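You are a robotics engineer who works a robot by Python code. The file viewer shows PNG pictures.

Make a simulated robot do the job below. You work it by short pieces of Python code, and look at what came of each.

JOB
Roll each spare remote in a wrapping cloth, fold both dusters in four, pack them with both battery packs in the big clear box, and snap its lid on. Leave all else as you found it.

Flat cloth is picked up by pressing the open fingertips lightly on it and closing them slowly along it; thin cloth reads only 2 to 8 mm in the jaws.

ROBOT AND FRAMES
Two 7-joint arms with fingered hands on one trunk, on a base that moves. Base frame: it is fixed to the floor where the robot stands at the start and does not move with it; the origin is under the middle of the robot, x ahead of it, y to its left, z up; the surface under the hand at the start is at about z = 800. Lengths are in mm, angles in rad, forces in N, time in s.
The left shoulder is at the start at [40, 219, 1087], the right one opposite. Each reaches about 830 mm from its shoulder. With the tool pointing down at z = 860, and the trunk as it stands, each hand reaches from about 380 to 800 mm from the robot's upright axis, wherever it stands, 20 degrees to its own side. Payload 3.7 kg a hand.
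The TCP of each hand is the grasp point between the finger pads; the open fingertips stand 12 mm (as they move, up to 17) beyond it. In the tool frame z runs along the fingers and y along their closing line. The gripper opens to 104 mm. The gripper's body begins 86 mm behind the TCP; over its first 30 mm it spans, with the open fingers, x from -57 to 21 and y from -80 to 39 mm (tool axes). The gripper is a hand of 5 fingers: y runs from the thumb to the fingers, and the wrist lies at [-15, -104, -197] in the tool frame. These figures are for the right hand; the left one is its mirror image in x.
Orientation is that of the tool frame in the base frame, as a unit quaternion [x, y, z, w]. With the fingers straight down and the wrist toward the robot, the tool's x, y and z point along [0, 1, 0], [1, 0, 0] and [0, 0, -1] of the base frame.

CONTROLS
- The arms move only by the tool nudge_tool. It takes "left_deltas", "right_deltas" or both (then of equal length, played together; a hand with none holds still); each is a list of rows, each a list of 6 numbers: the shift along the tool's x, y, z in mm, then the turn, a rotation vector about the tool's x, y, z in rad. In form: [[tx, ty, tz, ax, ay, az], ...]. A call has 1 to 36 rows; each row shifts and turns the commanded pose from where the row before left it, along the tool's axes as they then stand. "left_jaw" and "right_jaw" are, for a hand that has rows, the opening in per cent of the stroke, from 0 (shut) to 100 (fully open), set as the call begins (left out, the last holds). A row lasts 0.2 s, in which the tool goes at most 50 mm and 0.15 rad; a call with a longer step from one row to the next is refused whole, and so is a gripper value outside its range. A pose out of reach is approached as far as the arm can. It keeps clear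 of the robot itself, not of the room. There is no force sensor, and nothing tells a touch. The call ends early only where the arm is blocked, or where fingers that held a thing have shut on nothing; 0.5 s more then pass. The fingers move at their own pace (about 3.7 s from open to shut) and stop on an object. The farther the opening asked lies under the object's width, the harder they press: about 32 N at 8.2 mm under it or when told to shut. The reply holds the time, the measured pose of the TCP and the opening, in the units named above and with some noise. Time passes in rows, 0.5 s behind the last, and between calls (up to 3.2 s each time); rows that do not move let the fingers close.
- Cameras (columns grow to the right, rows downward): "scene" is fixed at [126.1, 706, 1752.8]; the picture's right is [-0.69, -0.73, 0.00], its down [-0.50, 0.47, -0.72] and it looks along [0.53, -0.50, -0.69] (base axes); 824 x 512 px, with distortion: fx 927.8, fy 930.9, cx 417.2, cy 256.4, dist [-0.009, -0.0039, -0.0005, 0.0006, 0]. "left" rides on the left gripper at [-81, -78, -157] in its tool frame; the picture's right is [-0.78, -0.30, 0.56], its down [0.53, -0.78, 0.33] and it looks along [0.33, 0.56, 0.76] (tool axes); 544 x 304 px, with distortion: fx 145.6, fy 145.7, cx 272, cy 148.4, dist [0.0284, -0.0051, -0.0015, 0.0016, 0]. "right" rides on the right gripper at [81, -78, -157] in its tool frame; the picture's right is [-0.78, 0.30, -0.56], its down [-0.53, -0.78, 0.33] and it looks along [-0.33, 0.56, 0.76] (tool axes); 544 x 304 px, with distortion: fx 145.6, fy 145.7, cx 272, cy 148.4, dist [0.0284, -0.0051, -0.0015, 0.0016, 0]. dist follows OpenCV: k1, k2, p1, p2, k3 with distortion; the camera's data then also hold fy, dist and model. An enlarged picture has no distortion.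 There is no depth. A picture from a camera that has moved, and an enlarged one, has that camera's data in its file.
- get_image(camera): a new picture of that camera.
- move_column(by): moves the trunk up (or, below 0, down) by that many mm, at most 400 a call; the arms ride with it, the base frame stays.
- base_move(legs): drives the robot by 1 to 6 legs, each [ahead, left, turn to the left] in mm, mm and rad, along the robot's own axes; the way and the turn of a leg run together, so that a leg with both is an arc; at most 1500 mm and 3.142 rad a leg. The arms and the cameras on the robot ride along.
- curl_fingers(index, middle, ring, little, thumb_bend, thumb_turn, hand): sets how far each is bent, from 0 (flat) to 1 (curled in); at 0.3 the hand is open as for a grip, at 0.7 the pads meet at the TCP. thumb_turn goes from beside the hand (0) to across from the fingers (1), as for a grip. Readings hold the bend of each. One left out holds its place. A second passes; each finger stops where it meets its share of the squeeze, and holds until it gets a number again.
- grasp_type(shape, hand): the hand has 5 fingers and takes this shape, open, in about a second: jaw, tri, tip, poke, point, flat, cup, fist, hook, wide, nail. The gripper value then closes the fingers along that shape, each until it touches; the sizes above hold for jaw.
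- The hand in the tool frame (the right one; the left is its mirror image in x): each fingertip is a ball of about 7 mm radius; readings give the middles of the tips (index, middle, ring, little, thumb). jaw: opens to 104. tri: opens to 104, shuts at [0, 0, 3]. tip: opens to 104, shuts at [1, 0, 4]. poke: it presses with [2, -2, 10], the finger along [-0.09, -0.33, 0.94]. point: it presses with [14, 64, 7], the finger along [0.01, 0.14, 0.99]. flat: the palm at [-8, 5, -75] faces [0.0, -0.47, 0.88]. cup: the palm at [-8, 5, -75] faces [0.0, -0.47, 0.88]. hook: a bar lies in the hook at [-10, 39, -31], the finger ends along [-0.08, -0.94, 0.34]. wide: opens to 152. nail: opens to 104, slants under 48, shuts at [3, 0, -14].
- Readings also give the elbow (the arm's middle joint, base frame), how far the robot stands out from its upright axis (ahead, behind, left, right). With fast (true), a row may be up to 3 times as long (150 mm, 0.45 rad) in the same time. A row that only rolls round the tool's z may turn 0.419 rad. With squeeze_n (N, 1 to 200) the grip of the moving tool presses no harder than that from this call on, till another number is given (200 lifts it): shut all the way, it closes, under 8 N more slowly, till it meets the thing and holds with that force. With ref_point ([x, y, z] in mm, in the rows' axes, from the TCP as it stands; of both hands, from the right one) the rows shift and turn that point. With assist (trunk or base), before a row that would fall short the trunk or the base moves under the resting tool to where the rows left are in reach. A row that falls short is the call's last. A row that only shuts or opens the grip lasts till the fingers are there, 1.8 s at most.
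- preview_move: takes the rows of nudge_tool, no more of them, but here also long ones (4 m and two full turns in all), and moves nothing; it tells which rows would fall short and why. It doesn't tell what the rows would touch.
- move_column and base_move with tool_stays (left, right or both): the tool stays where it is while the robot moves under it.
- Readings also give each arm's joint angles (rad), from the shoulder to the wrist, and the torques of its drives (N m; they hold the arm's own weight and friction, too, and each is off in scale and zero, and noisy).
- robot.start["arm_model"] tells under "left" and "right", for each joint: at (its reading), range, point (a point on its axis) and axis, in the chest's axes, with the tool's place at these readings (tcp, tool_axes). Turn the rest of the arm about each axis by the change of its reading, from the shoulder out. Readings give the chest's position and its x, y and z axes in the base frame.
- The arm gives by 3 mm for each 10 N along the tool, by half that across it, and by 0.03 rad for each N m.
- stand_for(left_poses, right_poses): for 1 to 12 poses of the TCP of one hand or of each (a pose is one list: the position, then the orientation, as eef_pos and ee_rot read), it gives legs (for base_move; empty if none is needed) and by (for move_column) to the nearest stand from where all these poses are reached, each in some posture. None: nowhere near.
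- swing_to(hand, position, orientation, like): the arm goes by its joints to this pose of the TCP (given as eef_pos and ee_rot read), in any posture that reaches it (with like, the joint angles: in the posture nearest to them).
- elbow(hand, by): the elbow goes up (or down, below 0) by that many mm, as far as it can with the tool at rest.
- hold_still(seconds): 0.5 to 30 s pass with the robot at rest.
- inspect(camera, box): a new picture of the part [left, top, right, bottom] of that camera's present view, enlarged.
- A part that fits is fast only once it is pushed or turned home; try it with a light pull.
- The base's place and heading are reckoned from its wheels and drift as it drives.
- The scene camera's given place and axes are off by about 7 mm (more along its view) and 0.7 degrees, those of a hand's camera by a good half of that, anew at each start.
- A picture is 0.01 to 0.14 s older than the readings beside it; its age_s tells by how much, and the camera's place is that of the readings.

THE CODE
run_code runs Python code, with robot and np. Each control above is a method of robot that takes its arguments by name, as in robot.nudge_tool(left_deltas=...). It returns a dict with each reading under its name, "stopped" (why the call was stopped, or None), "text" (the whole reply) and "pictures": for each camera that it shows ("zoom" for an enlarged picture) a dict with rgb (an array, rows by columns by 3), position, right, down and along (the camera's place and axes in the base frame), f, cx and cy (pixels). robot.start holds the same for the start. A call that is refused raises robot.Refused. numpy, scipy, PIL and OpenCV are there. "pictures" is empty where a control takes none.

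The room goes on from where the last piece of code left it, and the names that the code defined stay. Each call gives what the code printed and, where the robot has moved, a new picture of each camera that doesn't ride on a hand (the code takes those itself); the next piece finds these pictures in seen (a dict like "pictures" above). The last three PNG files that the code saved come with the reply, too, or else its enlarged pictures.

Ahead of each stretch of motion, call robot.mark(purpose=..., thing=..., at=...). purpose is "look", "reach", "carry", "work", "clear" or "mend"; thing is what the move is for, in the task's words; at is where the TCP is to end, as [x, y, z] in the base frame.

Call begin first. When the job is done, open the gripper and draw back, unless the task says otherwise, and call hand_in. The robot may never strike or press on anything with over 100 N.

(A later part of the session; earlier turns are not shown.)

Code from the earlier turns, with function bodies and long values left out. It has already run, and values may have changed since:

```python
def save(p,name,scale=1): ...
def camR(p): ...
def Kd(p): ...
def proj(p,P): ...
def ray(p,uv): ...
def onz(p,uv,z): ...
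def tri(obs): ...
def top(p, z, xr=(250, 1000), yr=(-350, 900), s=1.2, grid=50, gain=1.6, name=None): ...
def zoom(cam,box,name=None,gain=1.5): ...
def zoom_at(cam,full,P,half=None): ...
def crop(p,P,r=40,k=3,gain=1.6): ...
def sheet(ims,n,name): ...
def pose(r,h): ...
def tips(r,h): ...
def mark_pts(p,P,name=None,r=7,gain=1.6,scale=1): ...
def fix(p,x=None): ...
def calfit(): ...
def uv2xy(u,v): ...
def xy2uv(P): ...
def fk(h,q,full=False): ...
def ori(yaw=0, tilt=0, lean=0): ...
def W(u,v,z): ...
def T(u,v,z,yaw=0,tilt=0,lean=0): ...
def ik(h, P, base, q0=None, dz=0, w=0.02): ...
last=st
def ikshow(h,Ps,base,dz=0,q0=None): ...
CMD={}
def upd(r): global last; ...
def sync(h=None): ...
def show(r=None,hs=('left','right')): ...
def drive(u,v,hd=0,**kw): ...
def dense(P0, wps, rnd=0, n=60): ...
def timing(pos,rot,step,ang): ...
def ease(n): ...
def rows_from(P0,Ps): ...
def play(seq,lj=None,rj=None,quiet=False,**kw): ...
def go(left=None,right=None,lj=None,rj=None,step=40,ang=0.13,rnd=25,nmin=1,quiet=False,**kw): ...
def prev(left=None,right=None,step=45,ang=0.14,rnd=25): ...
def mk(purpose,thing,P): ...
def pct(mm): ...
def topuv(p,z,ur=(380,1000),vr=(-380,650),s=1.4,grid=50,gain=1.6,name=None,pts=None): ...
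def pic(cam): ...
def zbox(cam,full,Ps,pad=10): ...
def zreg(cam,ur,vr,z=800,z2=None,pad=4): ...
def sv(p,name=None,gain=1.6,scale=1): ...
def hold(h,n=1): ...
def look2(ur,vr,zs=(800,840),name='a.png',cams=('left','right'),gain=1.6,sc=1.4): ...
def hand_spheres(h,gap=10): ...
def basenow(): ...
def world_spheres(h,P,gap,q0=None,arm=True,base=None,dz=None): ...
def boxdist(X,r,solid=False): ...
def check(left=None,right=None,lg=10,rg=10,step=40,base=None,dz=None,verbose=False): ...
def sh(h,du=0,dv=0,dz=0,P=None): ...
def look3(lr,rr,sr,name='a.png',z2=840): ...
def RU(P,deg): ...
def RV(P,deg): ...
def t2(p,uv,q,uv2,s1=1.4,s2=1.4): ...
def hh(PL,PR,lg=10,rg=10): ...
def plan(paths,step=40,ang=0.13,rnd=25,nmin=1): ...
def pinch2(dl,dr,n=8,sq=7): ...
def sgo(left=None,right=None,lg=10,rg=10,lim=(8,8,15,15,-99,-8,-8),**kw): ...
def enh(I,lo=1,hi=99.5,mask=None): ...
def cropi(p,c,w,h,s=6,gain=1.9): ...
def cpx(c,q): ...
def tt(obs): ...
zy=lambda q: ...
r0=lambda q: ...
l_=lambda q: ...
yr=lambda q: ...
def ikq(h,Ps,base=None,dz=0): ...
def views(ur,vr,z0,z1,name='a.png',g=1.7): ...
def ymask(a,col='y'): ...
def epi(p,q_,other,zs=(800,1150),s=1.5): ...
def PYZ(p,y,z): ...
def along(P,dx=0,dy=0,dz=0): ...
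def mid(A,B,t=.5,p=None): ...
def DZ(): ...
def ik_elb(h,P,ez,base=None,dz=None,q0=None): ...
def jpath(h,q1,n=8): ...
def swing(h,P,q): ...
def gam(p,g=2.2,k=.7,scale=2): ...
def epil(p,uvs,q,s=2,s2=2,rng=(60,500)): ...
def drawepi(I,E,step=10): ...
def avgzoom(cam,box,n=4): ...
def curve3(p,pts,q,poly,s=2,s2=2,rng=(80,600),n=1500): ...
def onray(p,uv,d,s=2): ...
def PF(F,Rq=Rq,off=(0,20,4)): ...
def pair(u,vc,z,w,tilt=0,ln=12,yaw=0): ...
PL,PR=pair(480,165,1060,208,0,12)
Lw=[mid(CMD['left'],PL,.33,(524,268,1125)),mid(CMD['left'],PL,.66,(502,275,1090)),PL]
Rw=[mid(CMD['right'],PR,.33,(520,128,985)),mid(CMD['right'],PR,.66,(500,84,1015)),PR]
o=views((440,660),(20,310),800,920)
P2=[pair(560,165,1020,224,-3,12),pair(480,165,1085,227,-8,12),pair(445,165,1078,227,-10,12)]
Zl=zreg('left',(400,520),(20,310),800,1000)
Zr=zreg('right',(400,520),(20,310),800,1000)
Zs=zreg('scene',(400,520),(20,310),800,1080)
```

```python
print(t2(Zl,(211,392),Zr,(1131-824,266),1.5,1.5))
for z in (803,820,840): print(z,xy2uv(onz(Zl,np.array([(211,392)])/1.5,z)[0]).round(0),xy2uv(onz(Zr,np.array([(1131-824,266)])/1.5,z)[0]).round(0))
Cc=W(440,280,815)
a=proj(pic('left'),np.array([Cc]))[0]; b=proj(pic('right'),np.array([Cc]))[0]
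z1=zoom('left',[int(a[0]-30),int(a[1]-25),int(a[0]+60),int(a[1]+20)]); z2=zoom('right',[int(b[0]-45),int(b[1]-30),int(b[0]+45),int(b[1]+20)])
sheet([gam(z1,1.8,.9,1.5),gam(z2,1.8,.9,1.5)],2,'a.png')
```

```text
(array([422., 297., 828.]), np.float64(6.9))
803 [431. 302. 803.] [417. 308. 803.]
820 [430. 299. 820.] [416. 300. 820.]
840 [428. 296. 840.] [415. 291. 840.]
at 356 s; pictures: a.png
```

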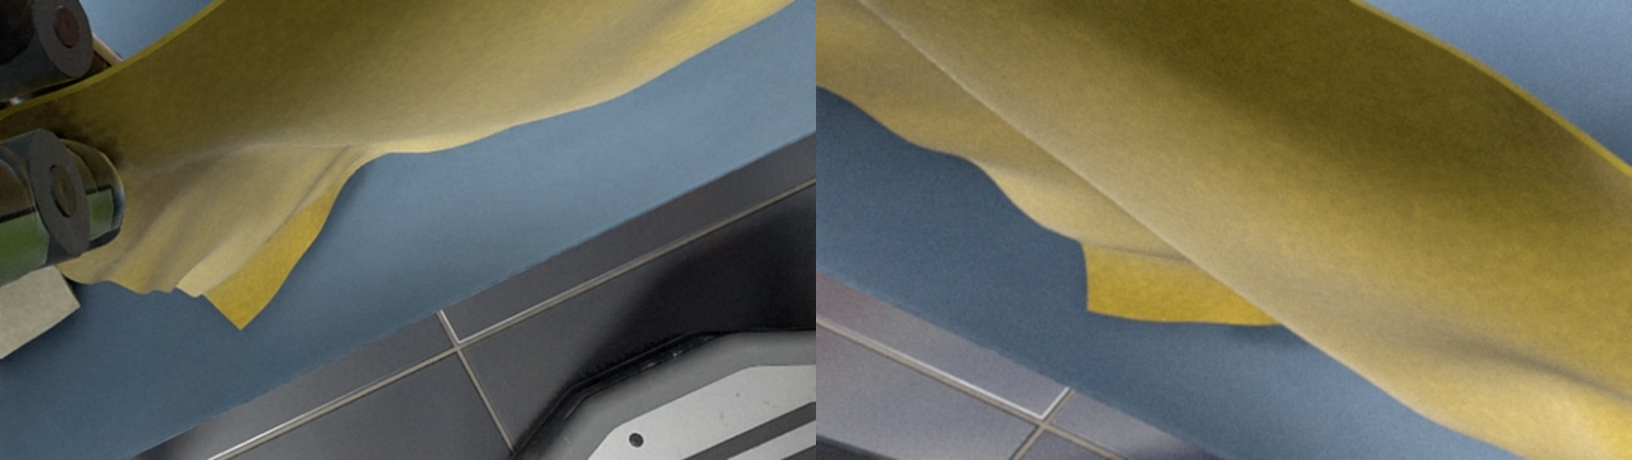

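```python
P2=[pair(440,165,1122,227,-10,12)]
sgo(left=[p[0] for p in P2],right=[p[1] for p in P2],step=20,lim=(8,8,25,15,-99,-8,-8))
Zl=zreg('left',(400,520),(20,310),800,1050); Zr=zreg('right',(400,520),(20,310),800,1050); Zs=zreg('scene',(400,520),(20,310),800,1080)
sheet([mark_pts(Zl,tips(last,'right')[[0,1,4]],gain=1.8,scale=2),mark_pts(Zr,tips(last,'left')[[0,1,4]],gain=1.8,scale=2)],1,'a.png'); sv(Zs,'b.png')
```

```text
min: hands 94 box 331 wallR 44 wallB 480 table 323 ikL -0 ikR -0 rows [0, 0, 0, 0, 0, 0, 0] of 2
t 357.7 stopped None
  left [ 440.1  278.2 1122.5] err [ 0.1 -0.3  0.5] [ 0.  -0.5 -0. ] gap 0.0 elb [ 286.  614. 1272.] q [1.76, 1.02, -1.4, 2.34, 1.46, -1.43, 1.39]
  right [ 439.6   52.7 1121.2] err [-0.4  1.2 -0.8] [-0.2 -0.5  0.1] gap 0.0 elb [ 363. -277. 1218.] q [1.47, 0.71, -1.08, 2.31, 1.31, -1.74, 1.54]
at 358 s; pictures: scene, a.png, b.png
```

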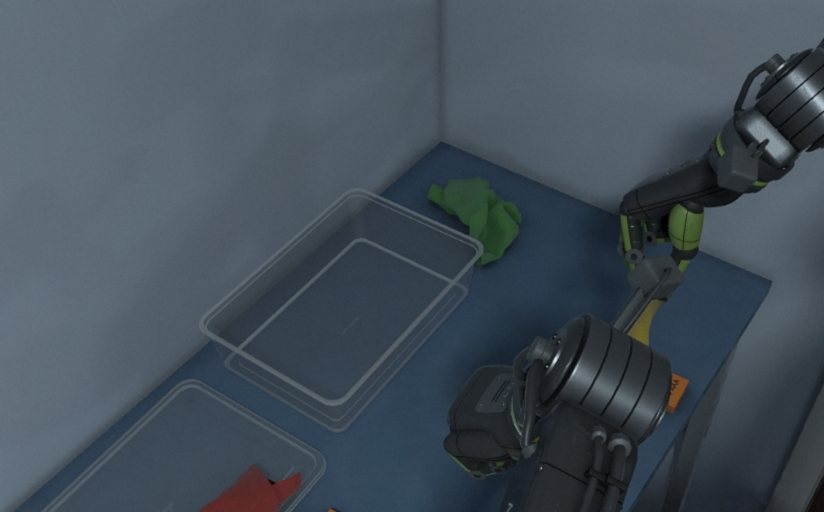

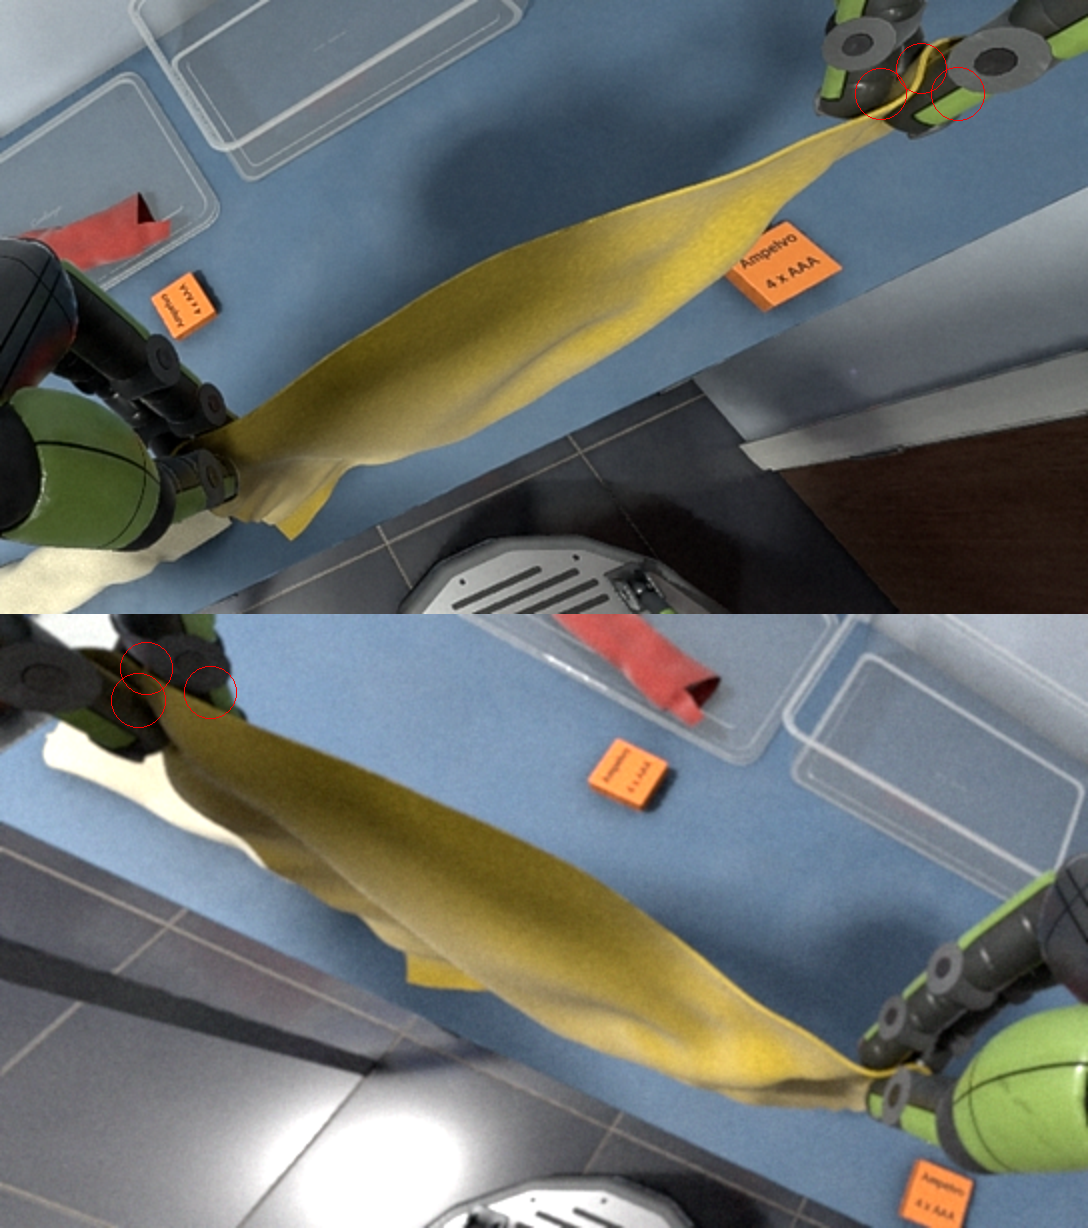

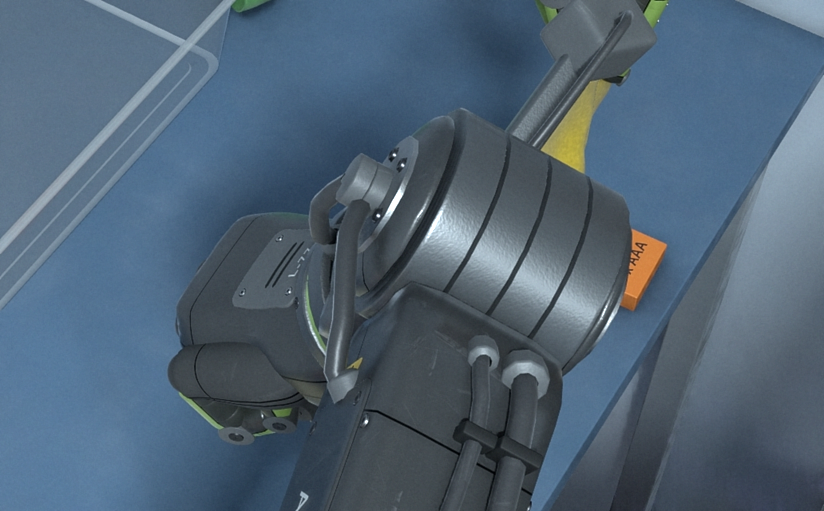

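```python
P2=[pair(444,165,1072,228,-8,12),pair(560,165,1030,228,0,12),pair(660,165,925,228,0,12)]
mk('work','yellow duster, first fold',P2[-1][0])
sgo(left=[p[0] for p in P2],right=[p[1] for p in P2],step=22,rnd=14,lim=(8,8,25,15,-99,-8,-8))
o=views((430,690),(20,310),800,920)
sheet([topuv(o['l'],803,(420,700),(0,330),s=2.2,grid=20),topuv(o['r'],803,(420,700),(0,330),s=2.2,grid=20)],2,'b.png')
for h in ('left','right'): print(np.array(last[h+'_fingertips'])[[0,1,4]].tolist())
```

```text
min: hands 91 box 57 wallR 29 wallB 270 table 151 ikL -0 ikR -0 rows [6, 9, 1, 9, 9, 1, 7] of 10
t 361.8 stopped None
  left [659.8 277.5 924.5] err [-0.2 -1.5 -0.5] [ 0.1 -0.4 -0.1] gap 0.0 elb [ 357.  544. 1179.] q [1.36, 0.7, -1.64, 1.57, 0.9, -0.85, 1.2]
  right [660.5  51.5 925. ] err [0.5 0.5 0. ] [-0.1 -0.2  0. ] gap 0.0 elb [ 368. -233. 1122.] q [1.14, 0.55, -1.32, 1.55, 0.73, -1.08, 1.15]
[[-9.1, 3.4, 3.7], [9.0, 1.9, 3.8], [-0.3, -7.5, 4.0]]
[[9.3, 2.2, 4.5], [-7.9, 4.7, 5.7], [-1.2, -7.8, 3.3]]
at 367 s; pictures: scene, a.png, b.png
```

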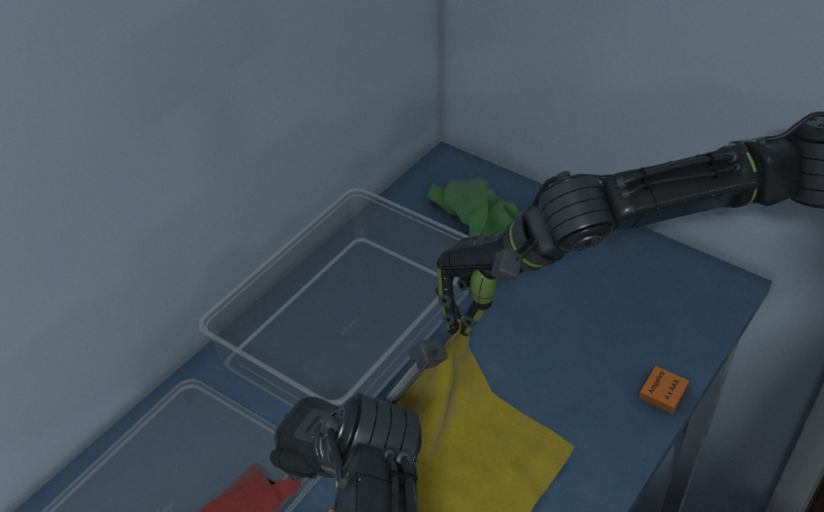

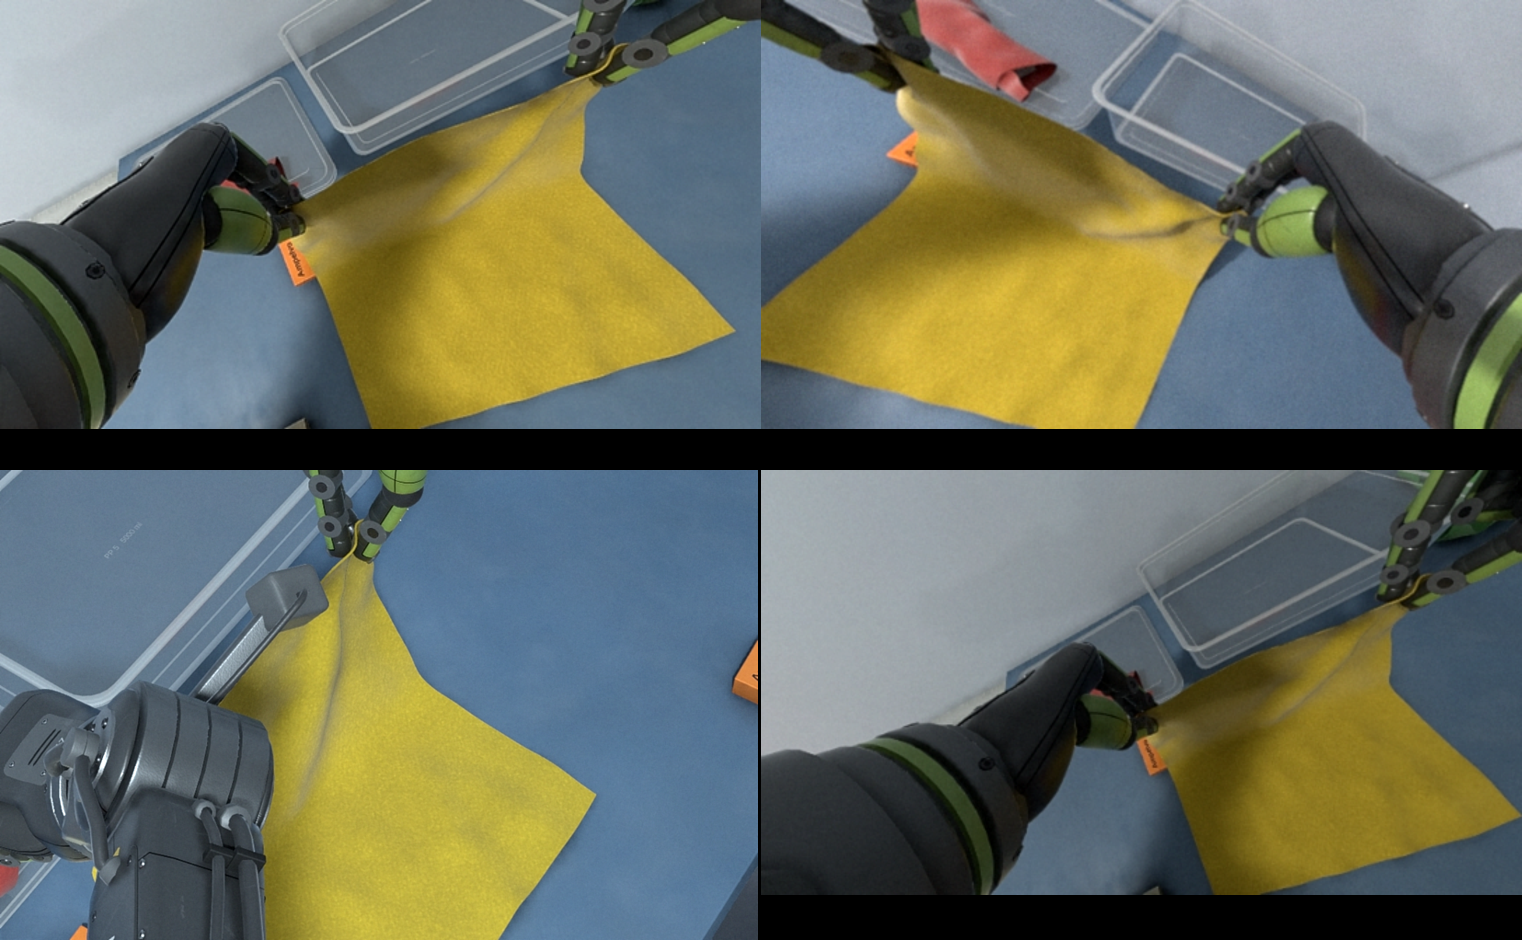

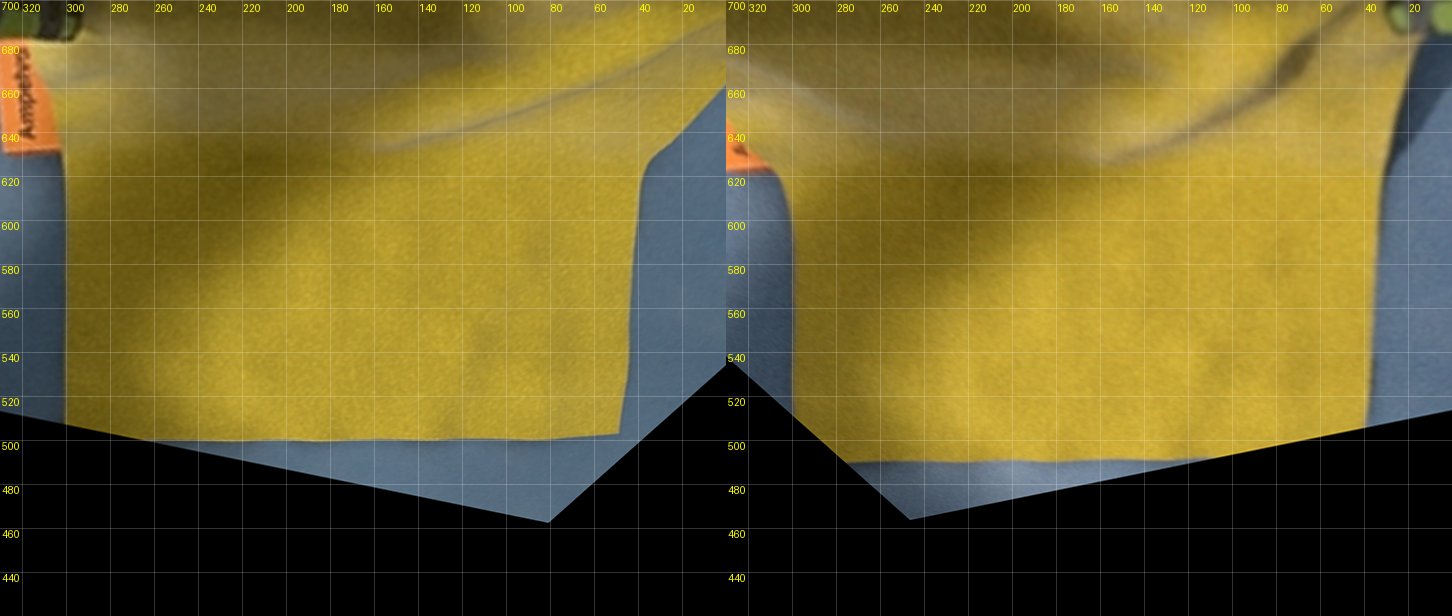

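```python
def pair2(u,z,tilt,ln=12,w=228,vc=166,du=9):
    a,b=pair(u,vc,z,w,tilt,ln); return (a[0]+W(du/2,0,0),a[1]),(b[0]-W(du/2,0,0),b[1])
P2=[pair2(612,916,14),pair2(568,882,30),pair2(538,834,42)]
mk('work','yellow duster, first fold',P2[-1][0])
sgo(left=[p[0] for p in P2],right=[p[1] for p in P2],step=18,ang=.1,rnd=20,lim=(8,8,25,15,8,-8,-8))
o=views((470,650),(20,310),800,850)
sheet([topuv(o['l'],805,(460,680),(0,330),s=2.4,grid=20),topuv(o['r'],805,(460,680),(0,330),s=2.4,grid=20)],2,'b.png')
for h in ('left','right'): print([xy2uv(t).round(0).tolist() for t in tips(last,h)[[0,1,4]]])
```

```text
min: hands 53 box 66 wallR 51 wallB 282 table 31 ikL -0 ikR -0 rows [7, 0, 3, 0, 7, 2, 2] of 8
t 370.2 stopped None
  left [541.9 278.6 834. ] err [-0.6 -1.4  0. ] [ 0.1 -0.2 -0.2] gap 0.0 elb [ 257.  559. 1042.] q [0.67, 0.76, -1.66, 1.86, -0.84, -1.24, 2.18]
  right [533.7  52.4 834.1] err [0.2 0.4 0.1] [ 0.  -0.1 -0.1] gap 0.0 elb [ 253. -248. 1001.] q [0.54, 0.6, -1.52, 1.83, -0.86, -1.28, 2.01]
[[547.0, 270.0, 835.0], [546.0, 287.0, 831.0], [539.0, 277.0, 826.0]]
[[538.0, 62.0, 834.0], [541.0, 45.0, 831.0], [530.0, 53.0, 826.0]]
at 375 s; pictures: scene, a.png, b.png
```

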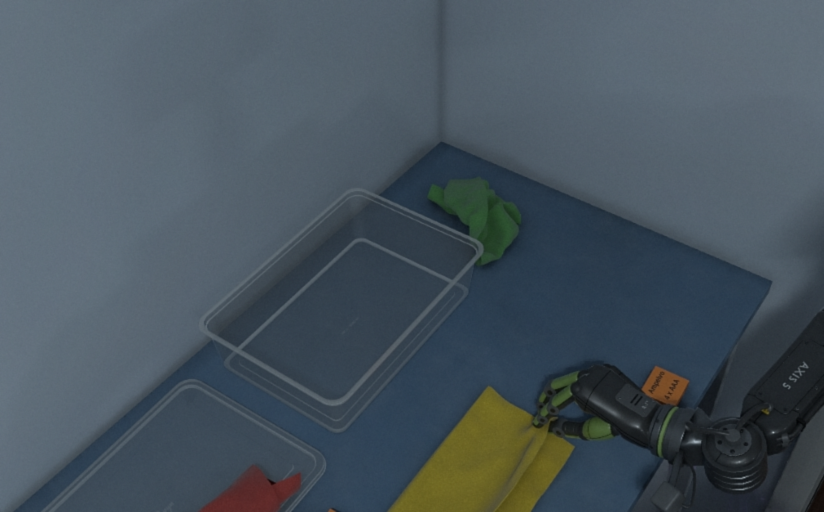

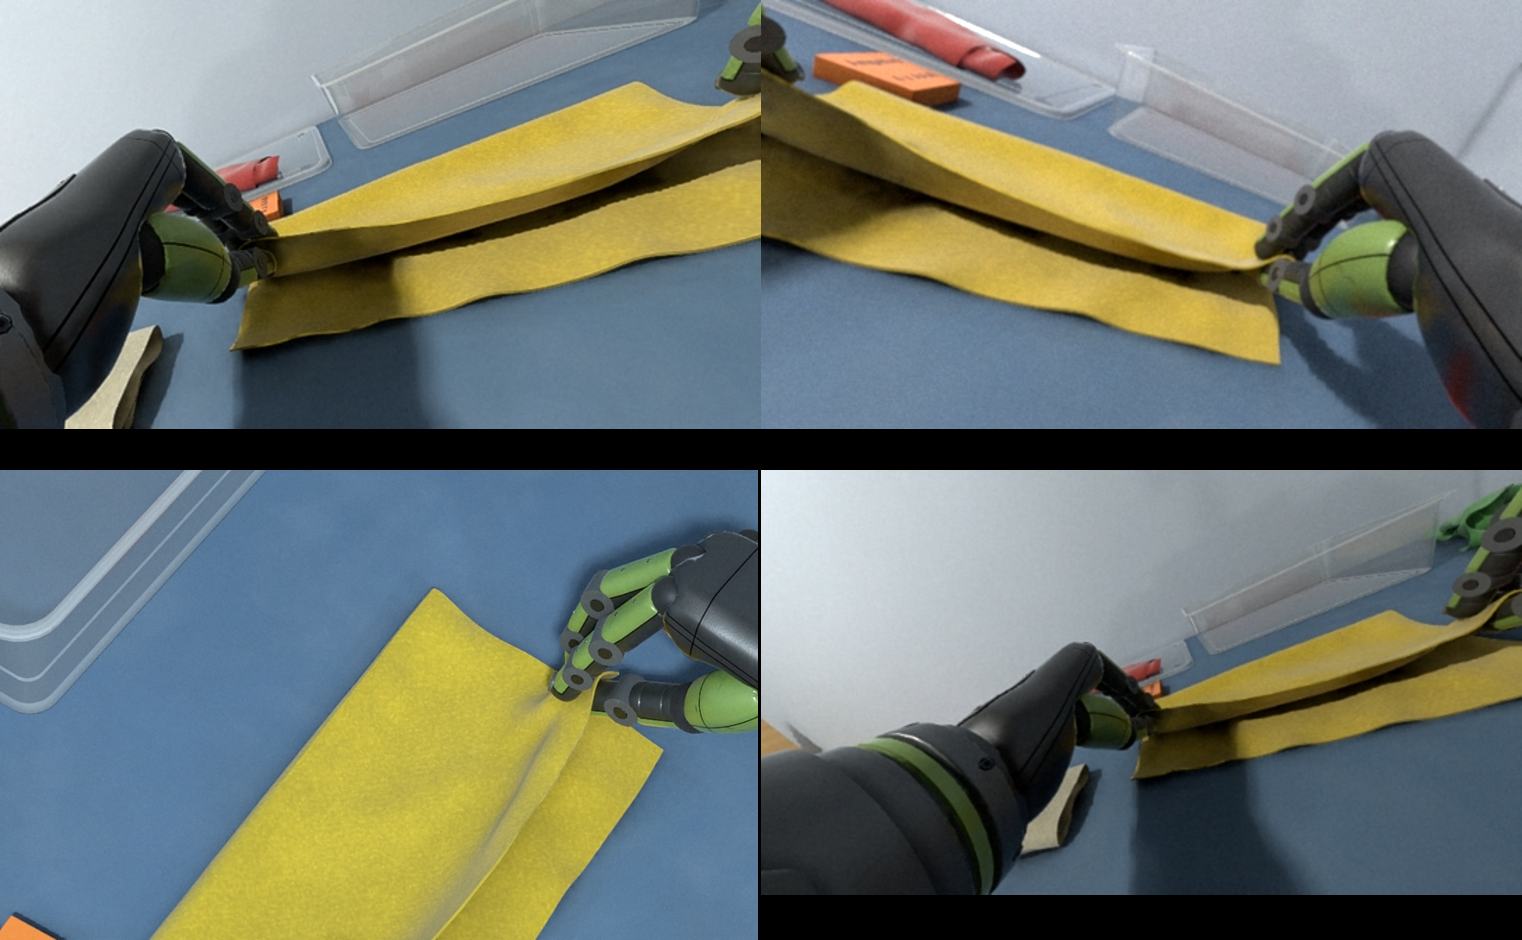

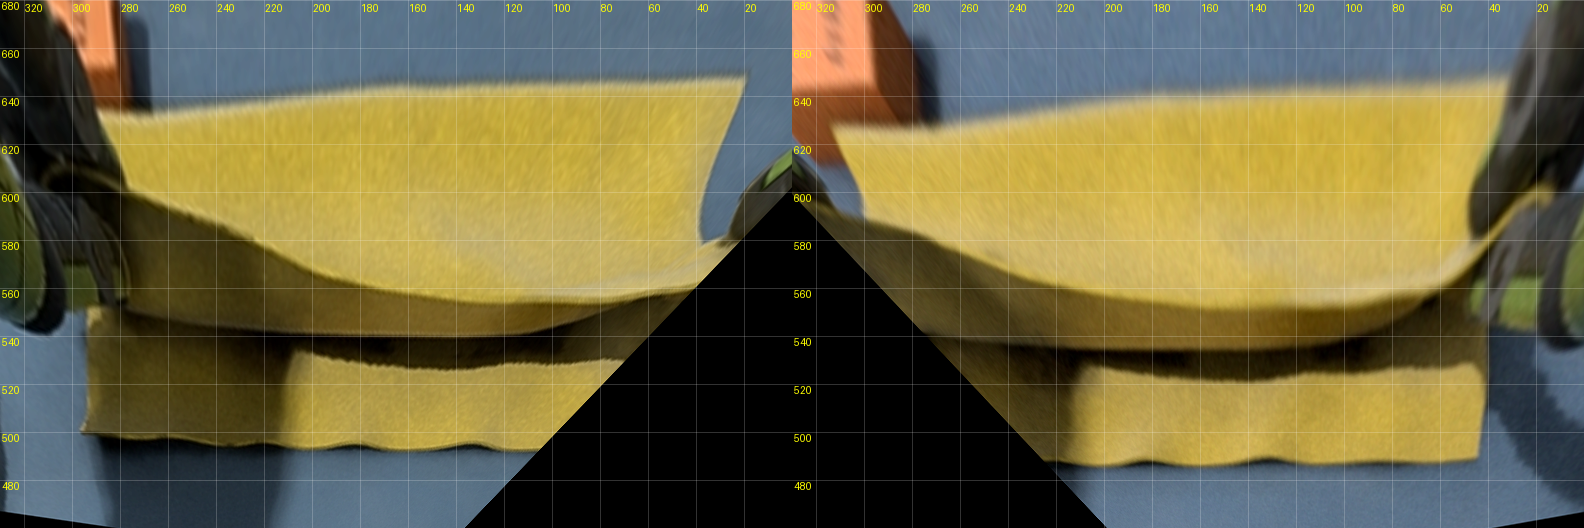

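```python
for nm,q,zs in [('crease R',(433,590),(806,810,815)),('crease mid',(270,790),(806,810,815)),('lower R',(662,750),(803,)),('lower mid',(530,930),(803,))]:
    print(nm,[xy2uv(onz(o['s'],np.array([(q[0],q[1]-470)])/.92,z)[0]).round(0).tolist() for z in zs])
print(t2(o['s'],(436,588-470),o['l'],(636,82),.92,1.4))
print('top edge R',t2(o['s'],(600,678-470),o['r'],(1280-761,258),.92,1.4))
E=curve3(o['l'],[(340,232),(420,221),(500,204),(600,170)],o['r'],np.array([(761,75),(850,125),(950,180),(1050,215),(1150,252),(1230,270),(1280,258)])-[761,0],1.4,1.4)
E=curve3(o['l'],[(420,221),(500,204),(600,170),(680,143)],o['s'],np.array([(435,940),(490,870),(540,785),(585,715),(600,678)])-[0,470],1.4,.92)
```

```text
crease R [[629.0, 29.0, 806.0], [627.0, 32.0, 810.0], [625.0, 35.0, 815.0]]
crease mid [[626.0, 166.0, 806.0], [624.0, 168.0, 810.0], [622.0, 171.0, 815.0]]
lower R [[496.0, 42.0, 803.0]]
lower mid [[496.0, 155.0, 803.0]]
(array([626.,  33., 813.]), np.float64(1.2))
top edge R (array([528.,  51., 838.]), np.float64(2.7))
(340, 232) [488. 223. 855.] res 0.2 [20. 86.]
(420, 221) [480. 198. 854.] res 0.2 [104. 133.]
(500, 204) [737.  81. 690.] res 0.0 [418. 258.]
(600, 170) [632.  56. 758.] res 0.1 [459. 268.]
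(420, 221) [518. 192. 831.] res 0.2 [443. 460.]
(500, 204) [518. 161. 827.] res 0.1 [481. 412.]
(600, 170) [522. 125. 826.] res 0.2 [520. 348.]
(680, 143) [525.  97. 825.] res 0.2 [547. 304.]
at 375 s; pictures: none, as the robot has not moved
```

```python
mk('clear','yellow duster',sh('left',-30,20,20))
seq={'left':[sh('left',-1.0*k,0,-1.0*k) for k in range(1,5)],'right':[sh('right',-1.0*k,0,-1.0*k) for k in range(1,5)]}
play(seq,lj=pct(20),rj=pct(20),quiet=True)
Lw=[sh('left',-22,22,6),(W(520,310,890),mid(CMD['left'],T(0,0,0,-90),.25)[1]),T(585,215,895,-70,10),T(602,172,868,-90)]
Rw=[sh('right',-22,-26,6),(W(495,22,890),mid(CMD['right'],T(0,0,0,90),.25)[1]),T(490,110,895,70,10,-6),T(500,168,868,90,0,-8)]
print(xy2uv(Rw[-1][0]+Rw[-1][1].apply([-15,-104,-197])))
check(left=Lw,right=Rw,lg=44,rg=44,verbose=True)
ikq('right',Rw+[T(503,168,812,90,0,-8),T(503,160,940,90,0,-8),T(470,310,825,90,0,-8)],dz=DZ())
```

```text
[ 487.43692014   64.         1065.17040606]
[[ 80. 185.  53. 415.  24.  -0.  -0.]
 [126. 191.  25. 422.  40.  -0.  -0.]
 [159. 189.   5. 419.  58.  -0.  -0.]
 [192. 188. -12. 415.  76.  -0.  -0.]
 [214. 183. -21. 406.  88.  -0.  -0.]
 [205. 170. -21. 393.  92.  -0.  -0.]
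 [176. 154. -18. 380.  96.  -0.  -0.]
 [148. 138. -12. 367.  99.  -0.  -0.]
 [124. 121.  -2. 356. 103.  -0.  -0.]
 [104. 105.  14. 345. 107.  -0.  -0.]
 [ 82.  92.  36. 335. 110.  -0.  -0.]
 [ 59.  84.  66. 326. 112.  -0.  -0.]
 [ 38.  77. 107. 321. 109.  -0.  -0.]
 [ 34.  72. 153. 317. 102.  -0.  -0.]
 [ 30.  70. 189. 314.  97.  -0.  -0.]
 [ 34.  69. 209. 307.  95.  -0.  -0.]]
min: hands 30 box 69 wallR -21 wallB 307 table 24 ikL -0 ikR -0 rows [14, 15, 5, 15, 0, 7, 10] of 16
[507.  26. 836.] err 0.0 [0.5, 0.68, -1.54, 1.91, -0.91, -1.29, 2.03] elb [ 234. -273. 1007.] wr [298.  -5. 908.]
[495.  22. 890.] err 0.0 [0.77, 0.96, -1.63, 2.17, -0.61, -0.92, 1.73] elb [ 246. -336. 1090.] wr [319. -69. 994.]
[490. 110. 895.] err 0.0 [1.78, 0.47, -2.44, 1.96, -0.13, -0.25, 1.68] elb [ 394. -220. 1279.] wr [ 438.  -17. 1072.]
[500. 168. 868.] err 0.0 [1.8, 0.11, -2.5, 1.66, -0.15, 0.05, 1.68] elb [ 420. -113. 1290.] wr [ 487.   64. 1065.]
[503. 168. 812.] err 0.0 [1.63, 0.11, -2.48, 1.53, -0.19, 0.04, 1.63] elb [ 426. -110. 1237.] wr [ 490.   64. 1009.]
[503. 160. 940.] err 0.0 [2.0, 0.15, -2.49, 1.76, -0.11, 0.13, 1.74] elb [ 402. -124. 1352.] wr [ 490.   56. 1137.]
[470. 310. 825.] err 0.0 [1.57, -0.21, -2.35, 1.34, 1.5, -0.17, 0.12] elb [ 416.   -8. 1219.] wr [ 457.  206. 1022.]
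at 377 s; pictures: scene
```

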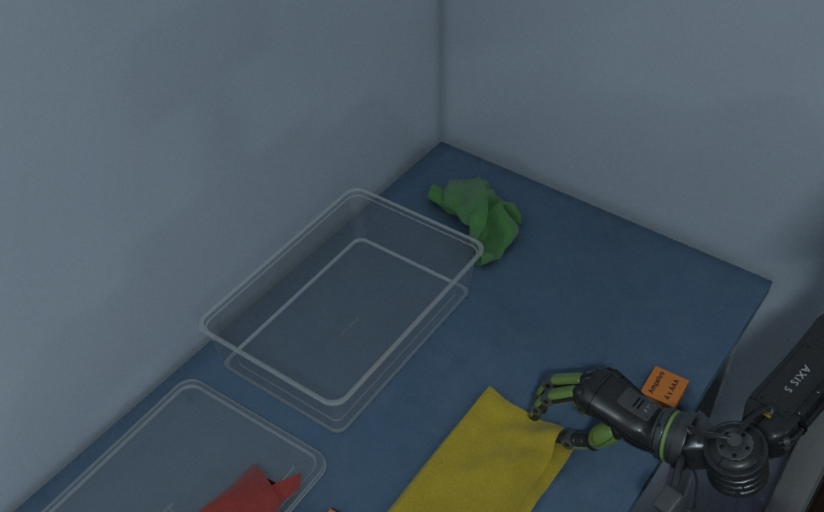

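```python
for Rw in ([sh('right',-22,-24,6),T(520,50,885,10,15),T(530,130,895,40,0,-3),T(500,168,868,90,0,-8)],
           [sh('right',-22,-24,6),T(530,60,880,0,10),T(545,140,890,25,-5,-3),T(500,168,868,90,0,-8)]):
    check(left=Lw,right=Rw,lg=44,rg=44); ikq('right',Rw,dz=DZ())
for ez in (1150,1080,1030):
    q,e,J=ik_elb('right',T(500,168,868,90,0,-8),ez,q0=[.8,.4,-1,1.6,1.8,-.8,-.3]); print(ez,round(e,1),q.round(2),J[3].round(0),J[5].round(0))
o=views((470,650),(20,310),800,850)
```

```text
min: hands 5 box 69 wallR 33 wallB 307 table 24 ikL -0 ikR -0 rows [15, 20, 3, 20, 0, 8, 18] of 21
[508.  28. 836.] err 0.0 [0.5, 0.68, -1.54, 1.9, -0.91, -1.3, 2.03] elb [ 234. -272. 1006.] wr [298.  -3. 908.]
[520.  50. 885.] err 0.0 [0.91, 0.7, -1.52, 2.11, 0.05, -1.28, 1.41] elb [ 312. -277. 1078.] wr [ 373.    9. 1048.]
[530. 130. 895.] err 0.0 [1.15, 0.5, -1.53, 1.84, 0.69, -1.05, 0.78] elb [ 372. -222. 1117.] wr [ 453.   59. 1093.]
[500. 168. 868.] err 0.0 [1.11, 0.44, -1.52, 1.66, 1.27, -0.82, -0.44] elb [ 374. -205. 1104.] wr [ 487.   64. 1065.]
min: hands -6 box 69 wallR 43 wallB 307 table 24 ikL -0 ikR -0 rows [16, 22, 1, 22, 0, 8, 20] of 23
[508.  28. 836.] err 0.0 [0.5, 0.68, -1.54, 1.9, -0.91, -1.3, 2.03] elb [ 234. -272. 1006.] wr [298.  -3. 908.]
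[530.  60. 880.] err 0.0 [0.85, 0.56, -1.39, 2.01, 0.13, -1.47, 1.4] elb [ 322. -240. 1053.] wr [ 393.   45. 1056.]
[545. 140. 890.] err 0.0 [1.03, 0.35, -1.35, 1.72, 0.61, -1.33, 0.88] elb [ 372. -178. 1080.] wr [ 468.   99. 1096.]
[500. 168. 868.] err 0.0 [0.97, 0.42, -1.33, 1.66, 1.19, -0.95, -0.5] elb [ 358. -199. 1070.] wr [ 487.   64. 1065.]
1150 0.0 [ 1.3   0.42 -1.77  1.66  1.38 -0.64 -0.37] [ 394. -201. 1150.] [ 487.   64. 1065.]
1080 0.0 [ 1.01  0.43 -1.39  1.66  1.22 -0.91 -0.48] [ 363. -202. 1080.] [ 487.   64. 1065.]
1030 0.0 [ 0.8   0.36 -1.1   1.66  1.09 -1.11 -0.59] [ 333. -184. 1030.] [ 487.   64. 1065.]
at 377 s; pictures: a.png
```

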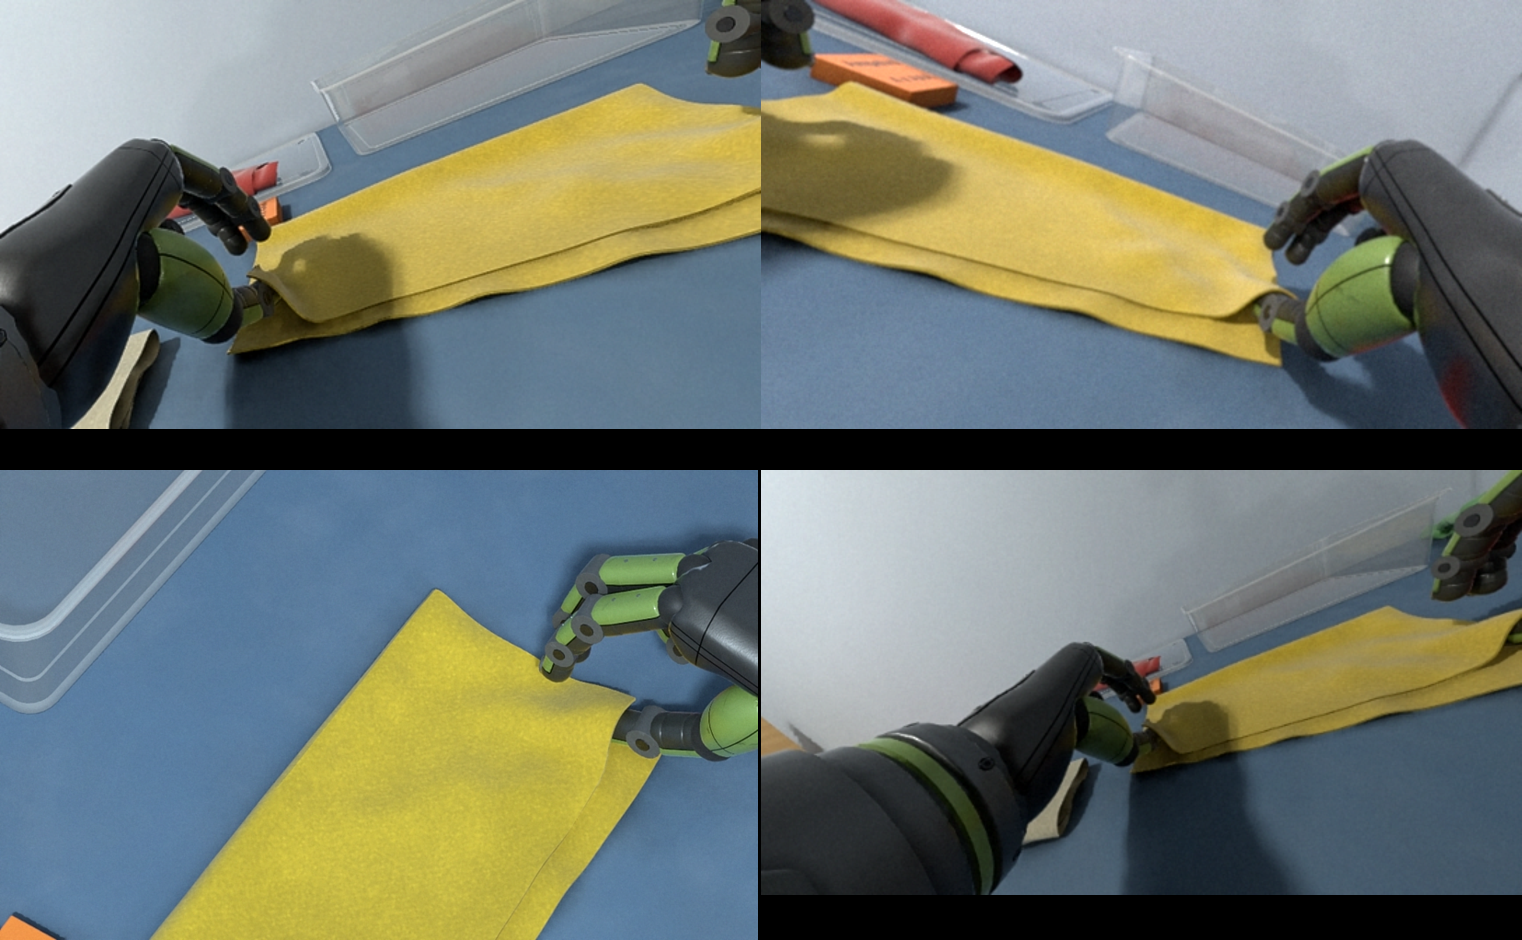

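```python
Lw=[sh('left',-28,16,3),T(530,318,885,-10,18),T(590,270,895,-55,5),T(603,170,868,-90)]
Rw=[sh('right',-28,-16,3),T(522,56,882,3,12),T(530,130,890,32,-3,-3),T(500,168,868,90,0,-8)]
mk('reach','yellow duster, middle line',T(503,168,812))
sgo(left=Lw,right=Rw,lj=pct(44),rj=pct(44),lg=44,rg=44,step=30,rnd=14,lim=(12,8,28,15,8,-8,-8))
o=views((470,650),(20,310),800,850)
sheet([topuv(o['l'],805,(460,680),(0,330),s=2.4,grid=20,pts=[xy2uv(t) for t in tips(last,'left')[[0,1,4]]]),topuv(o['r'],804,(460,680),(0,330),s=2.4,grid=20,pts=[xy2uv(t) for t in tips(last,'right')[[0,1,4]]])],2,'b.png')
```

```text
min: hands 19 box 67 wallR 46 wallB 306 table 22 ikL -0 ikR -0 rows [15, 16, 2, 20, 0, 11, 18] of 21
t 383.1 stopped None
  left [602.5 168.  868.5] err [-0.5 -2.   0.5] [-0.6 -0.  -0.2] gap 43.3 elb [ 380.  448. 1099.] q [1.09, 0.36, -1.25, 1.12, 1.66, -1.1, -1.02]
  right [500.9 168.4 867.2] err [ 0.9  0.4 -0.8] [ 0.1  0.1 -0. ] gap 44.8 elb [ 384. -206. 1126.] q [1.2, 0.46, -1.63, 1.69, 1.3, -0.74, -0.39]
at 383 s; pictures: scene, a.png, b.png
```

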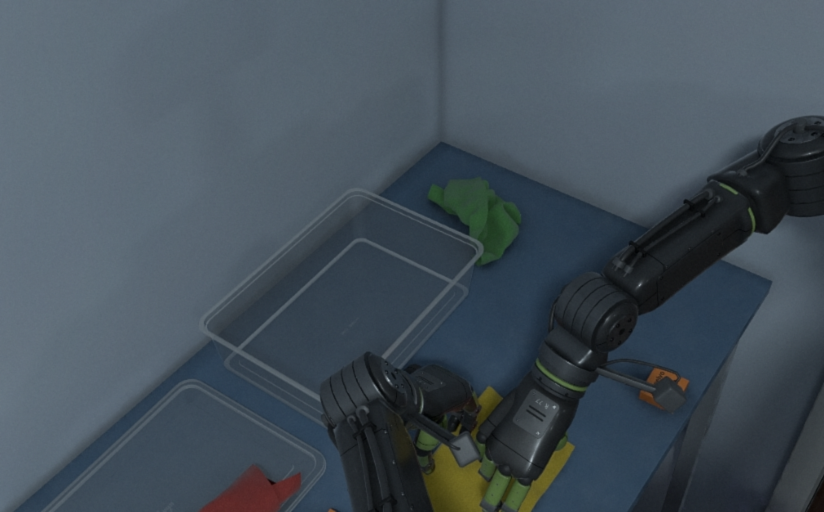

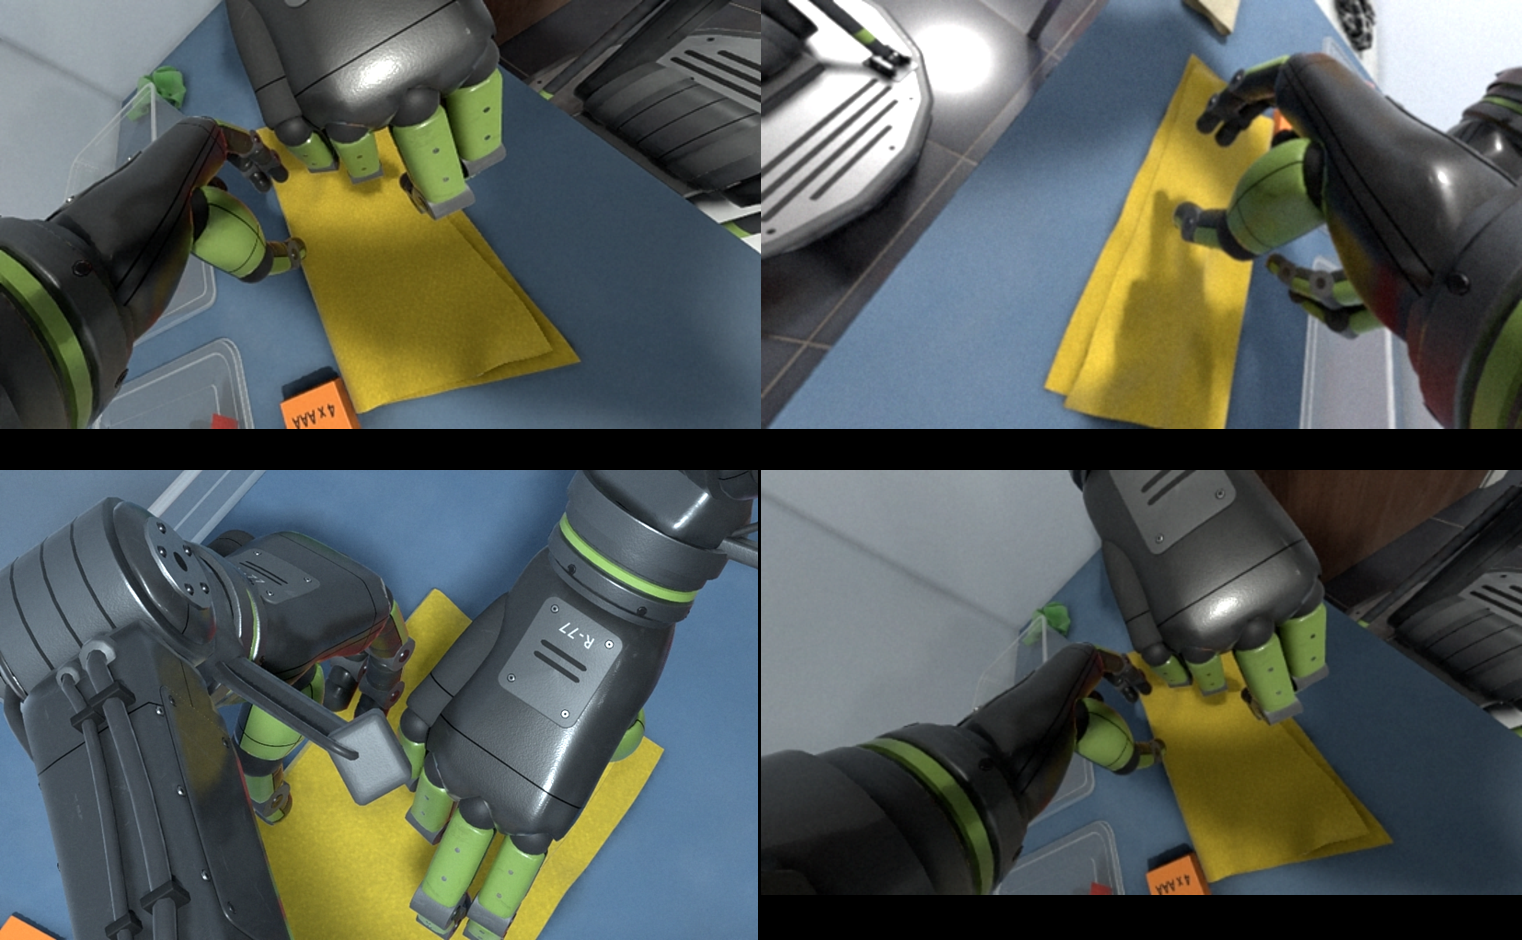

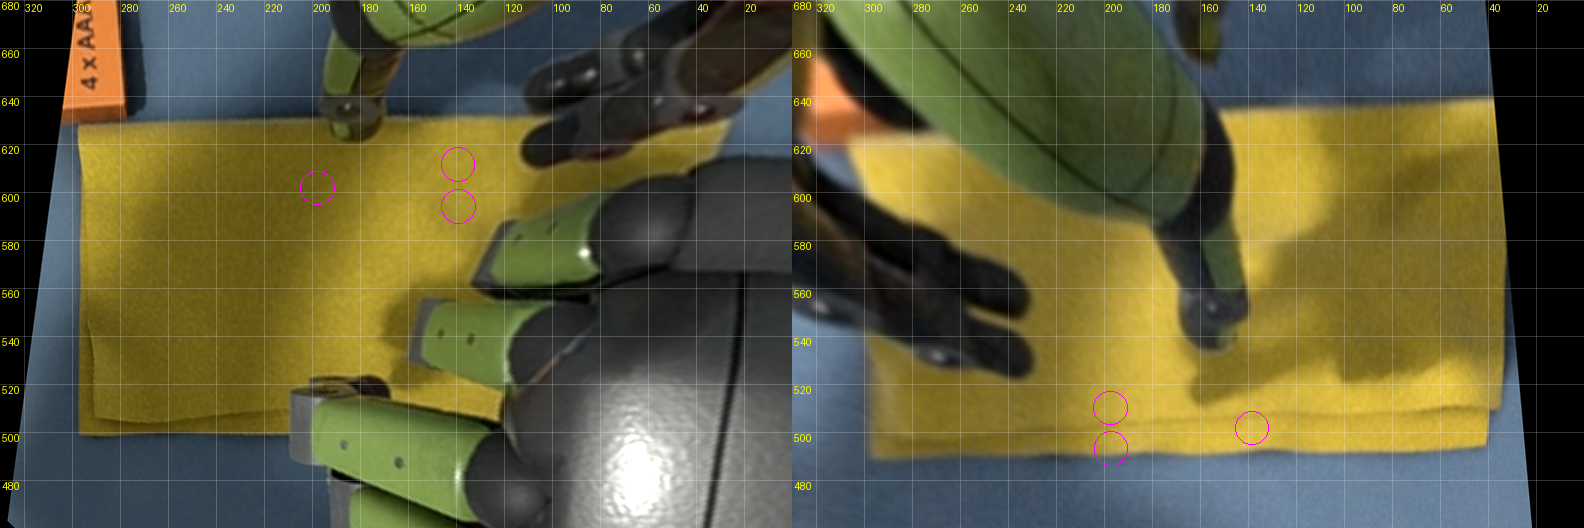

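```python
PL=T(606,168,813.5,-90); PR=T(501.5,167.3,811,84,0,-6)
sgo(left=[sh('left',0,0,15,PL),PL],right=[sh('right',0,0,15,PR),PR],lg=44,rg=44,step=16,rnd=8,nmin=5,lim=(12,8,28,15,8,-8,-8))
for h in ('left','right'): print([xy2uv(t).round(0).tolist() for t in tips(last,h)[[0,1,4]]])
z1=zreg('right',(480,540),(120,215),800,820); z2=zreg('left',(560,640),(120,215),800,820)
sheet([gam(z1,1.7,.9,1.5),gam(z2,1.7,.9,1.5)],2,'a.png')
```

```text
min: hands 33 box 59 wallR 115 wallB 303 table 38 ikL -0 ikR -0 rows [1, 1, 0, 1, 1, 0, 0] of 2
t 384.5 stopped None
  left [605.4 165.8 814.9] err [-0.6 -2.2  1.4] [-0.7 -0.1 -0.2] gap 43.3 elb [ 374.  424. 1076.] q [1.01, 0.28, -1.24, 0.95, 1.65, -1.05, -1.17]
  right [502.1 168.1 811.9] err [0.6 0.8 0.9] [-0.1 -0.2 -0.2] gap 44.4 elb [ 374. -195. 1095.] q [1.09, 0.42, -1.65, 1.57, 1.2, -0.66, -0.32]
[[597.0, 137.0, 811.0], [614.0, 138.0, 812.0], [604.0, 195.0, 811.0]]
[[497.0, 196.0, 808.0], [514.0, 196.0, 809.0], [500.0, 138.0, 809.0]]
at 385 s; pictures: scene, a.png
```

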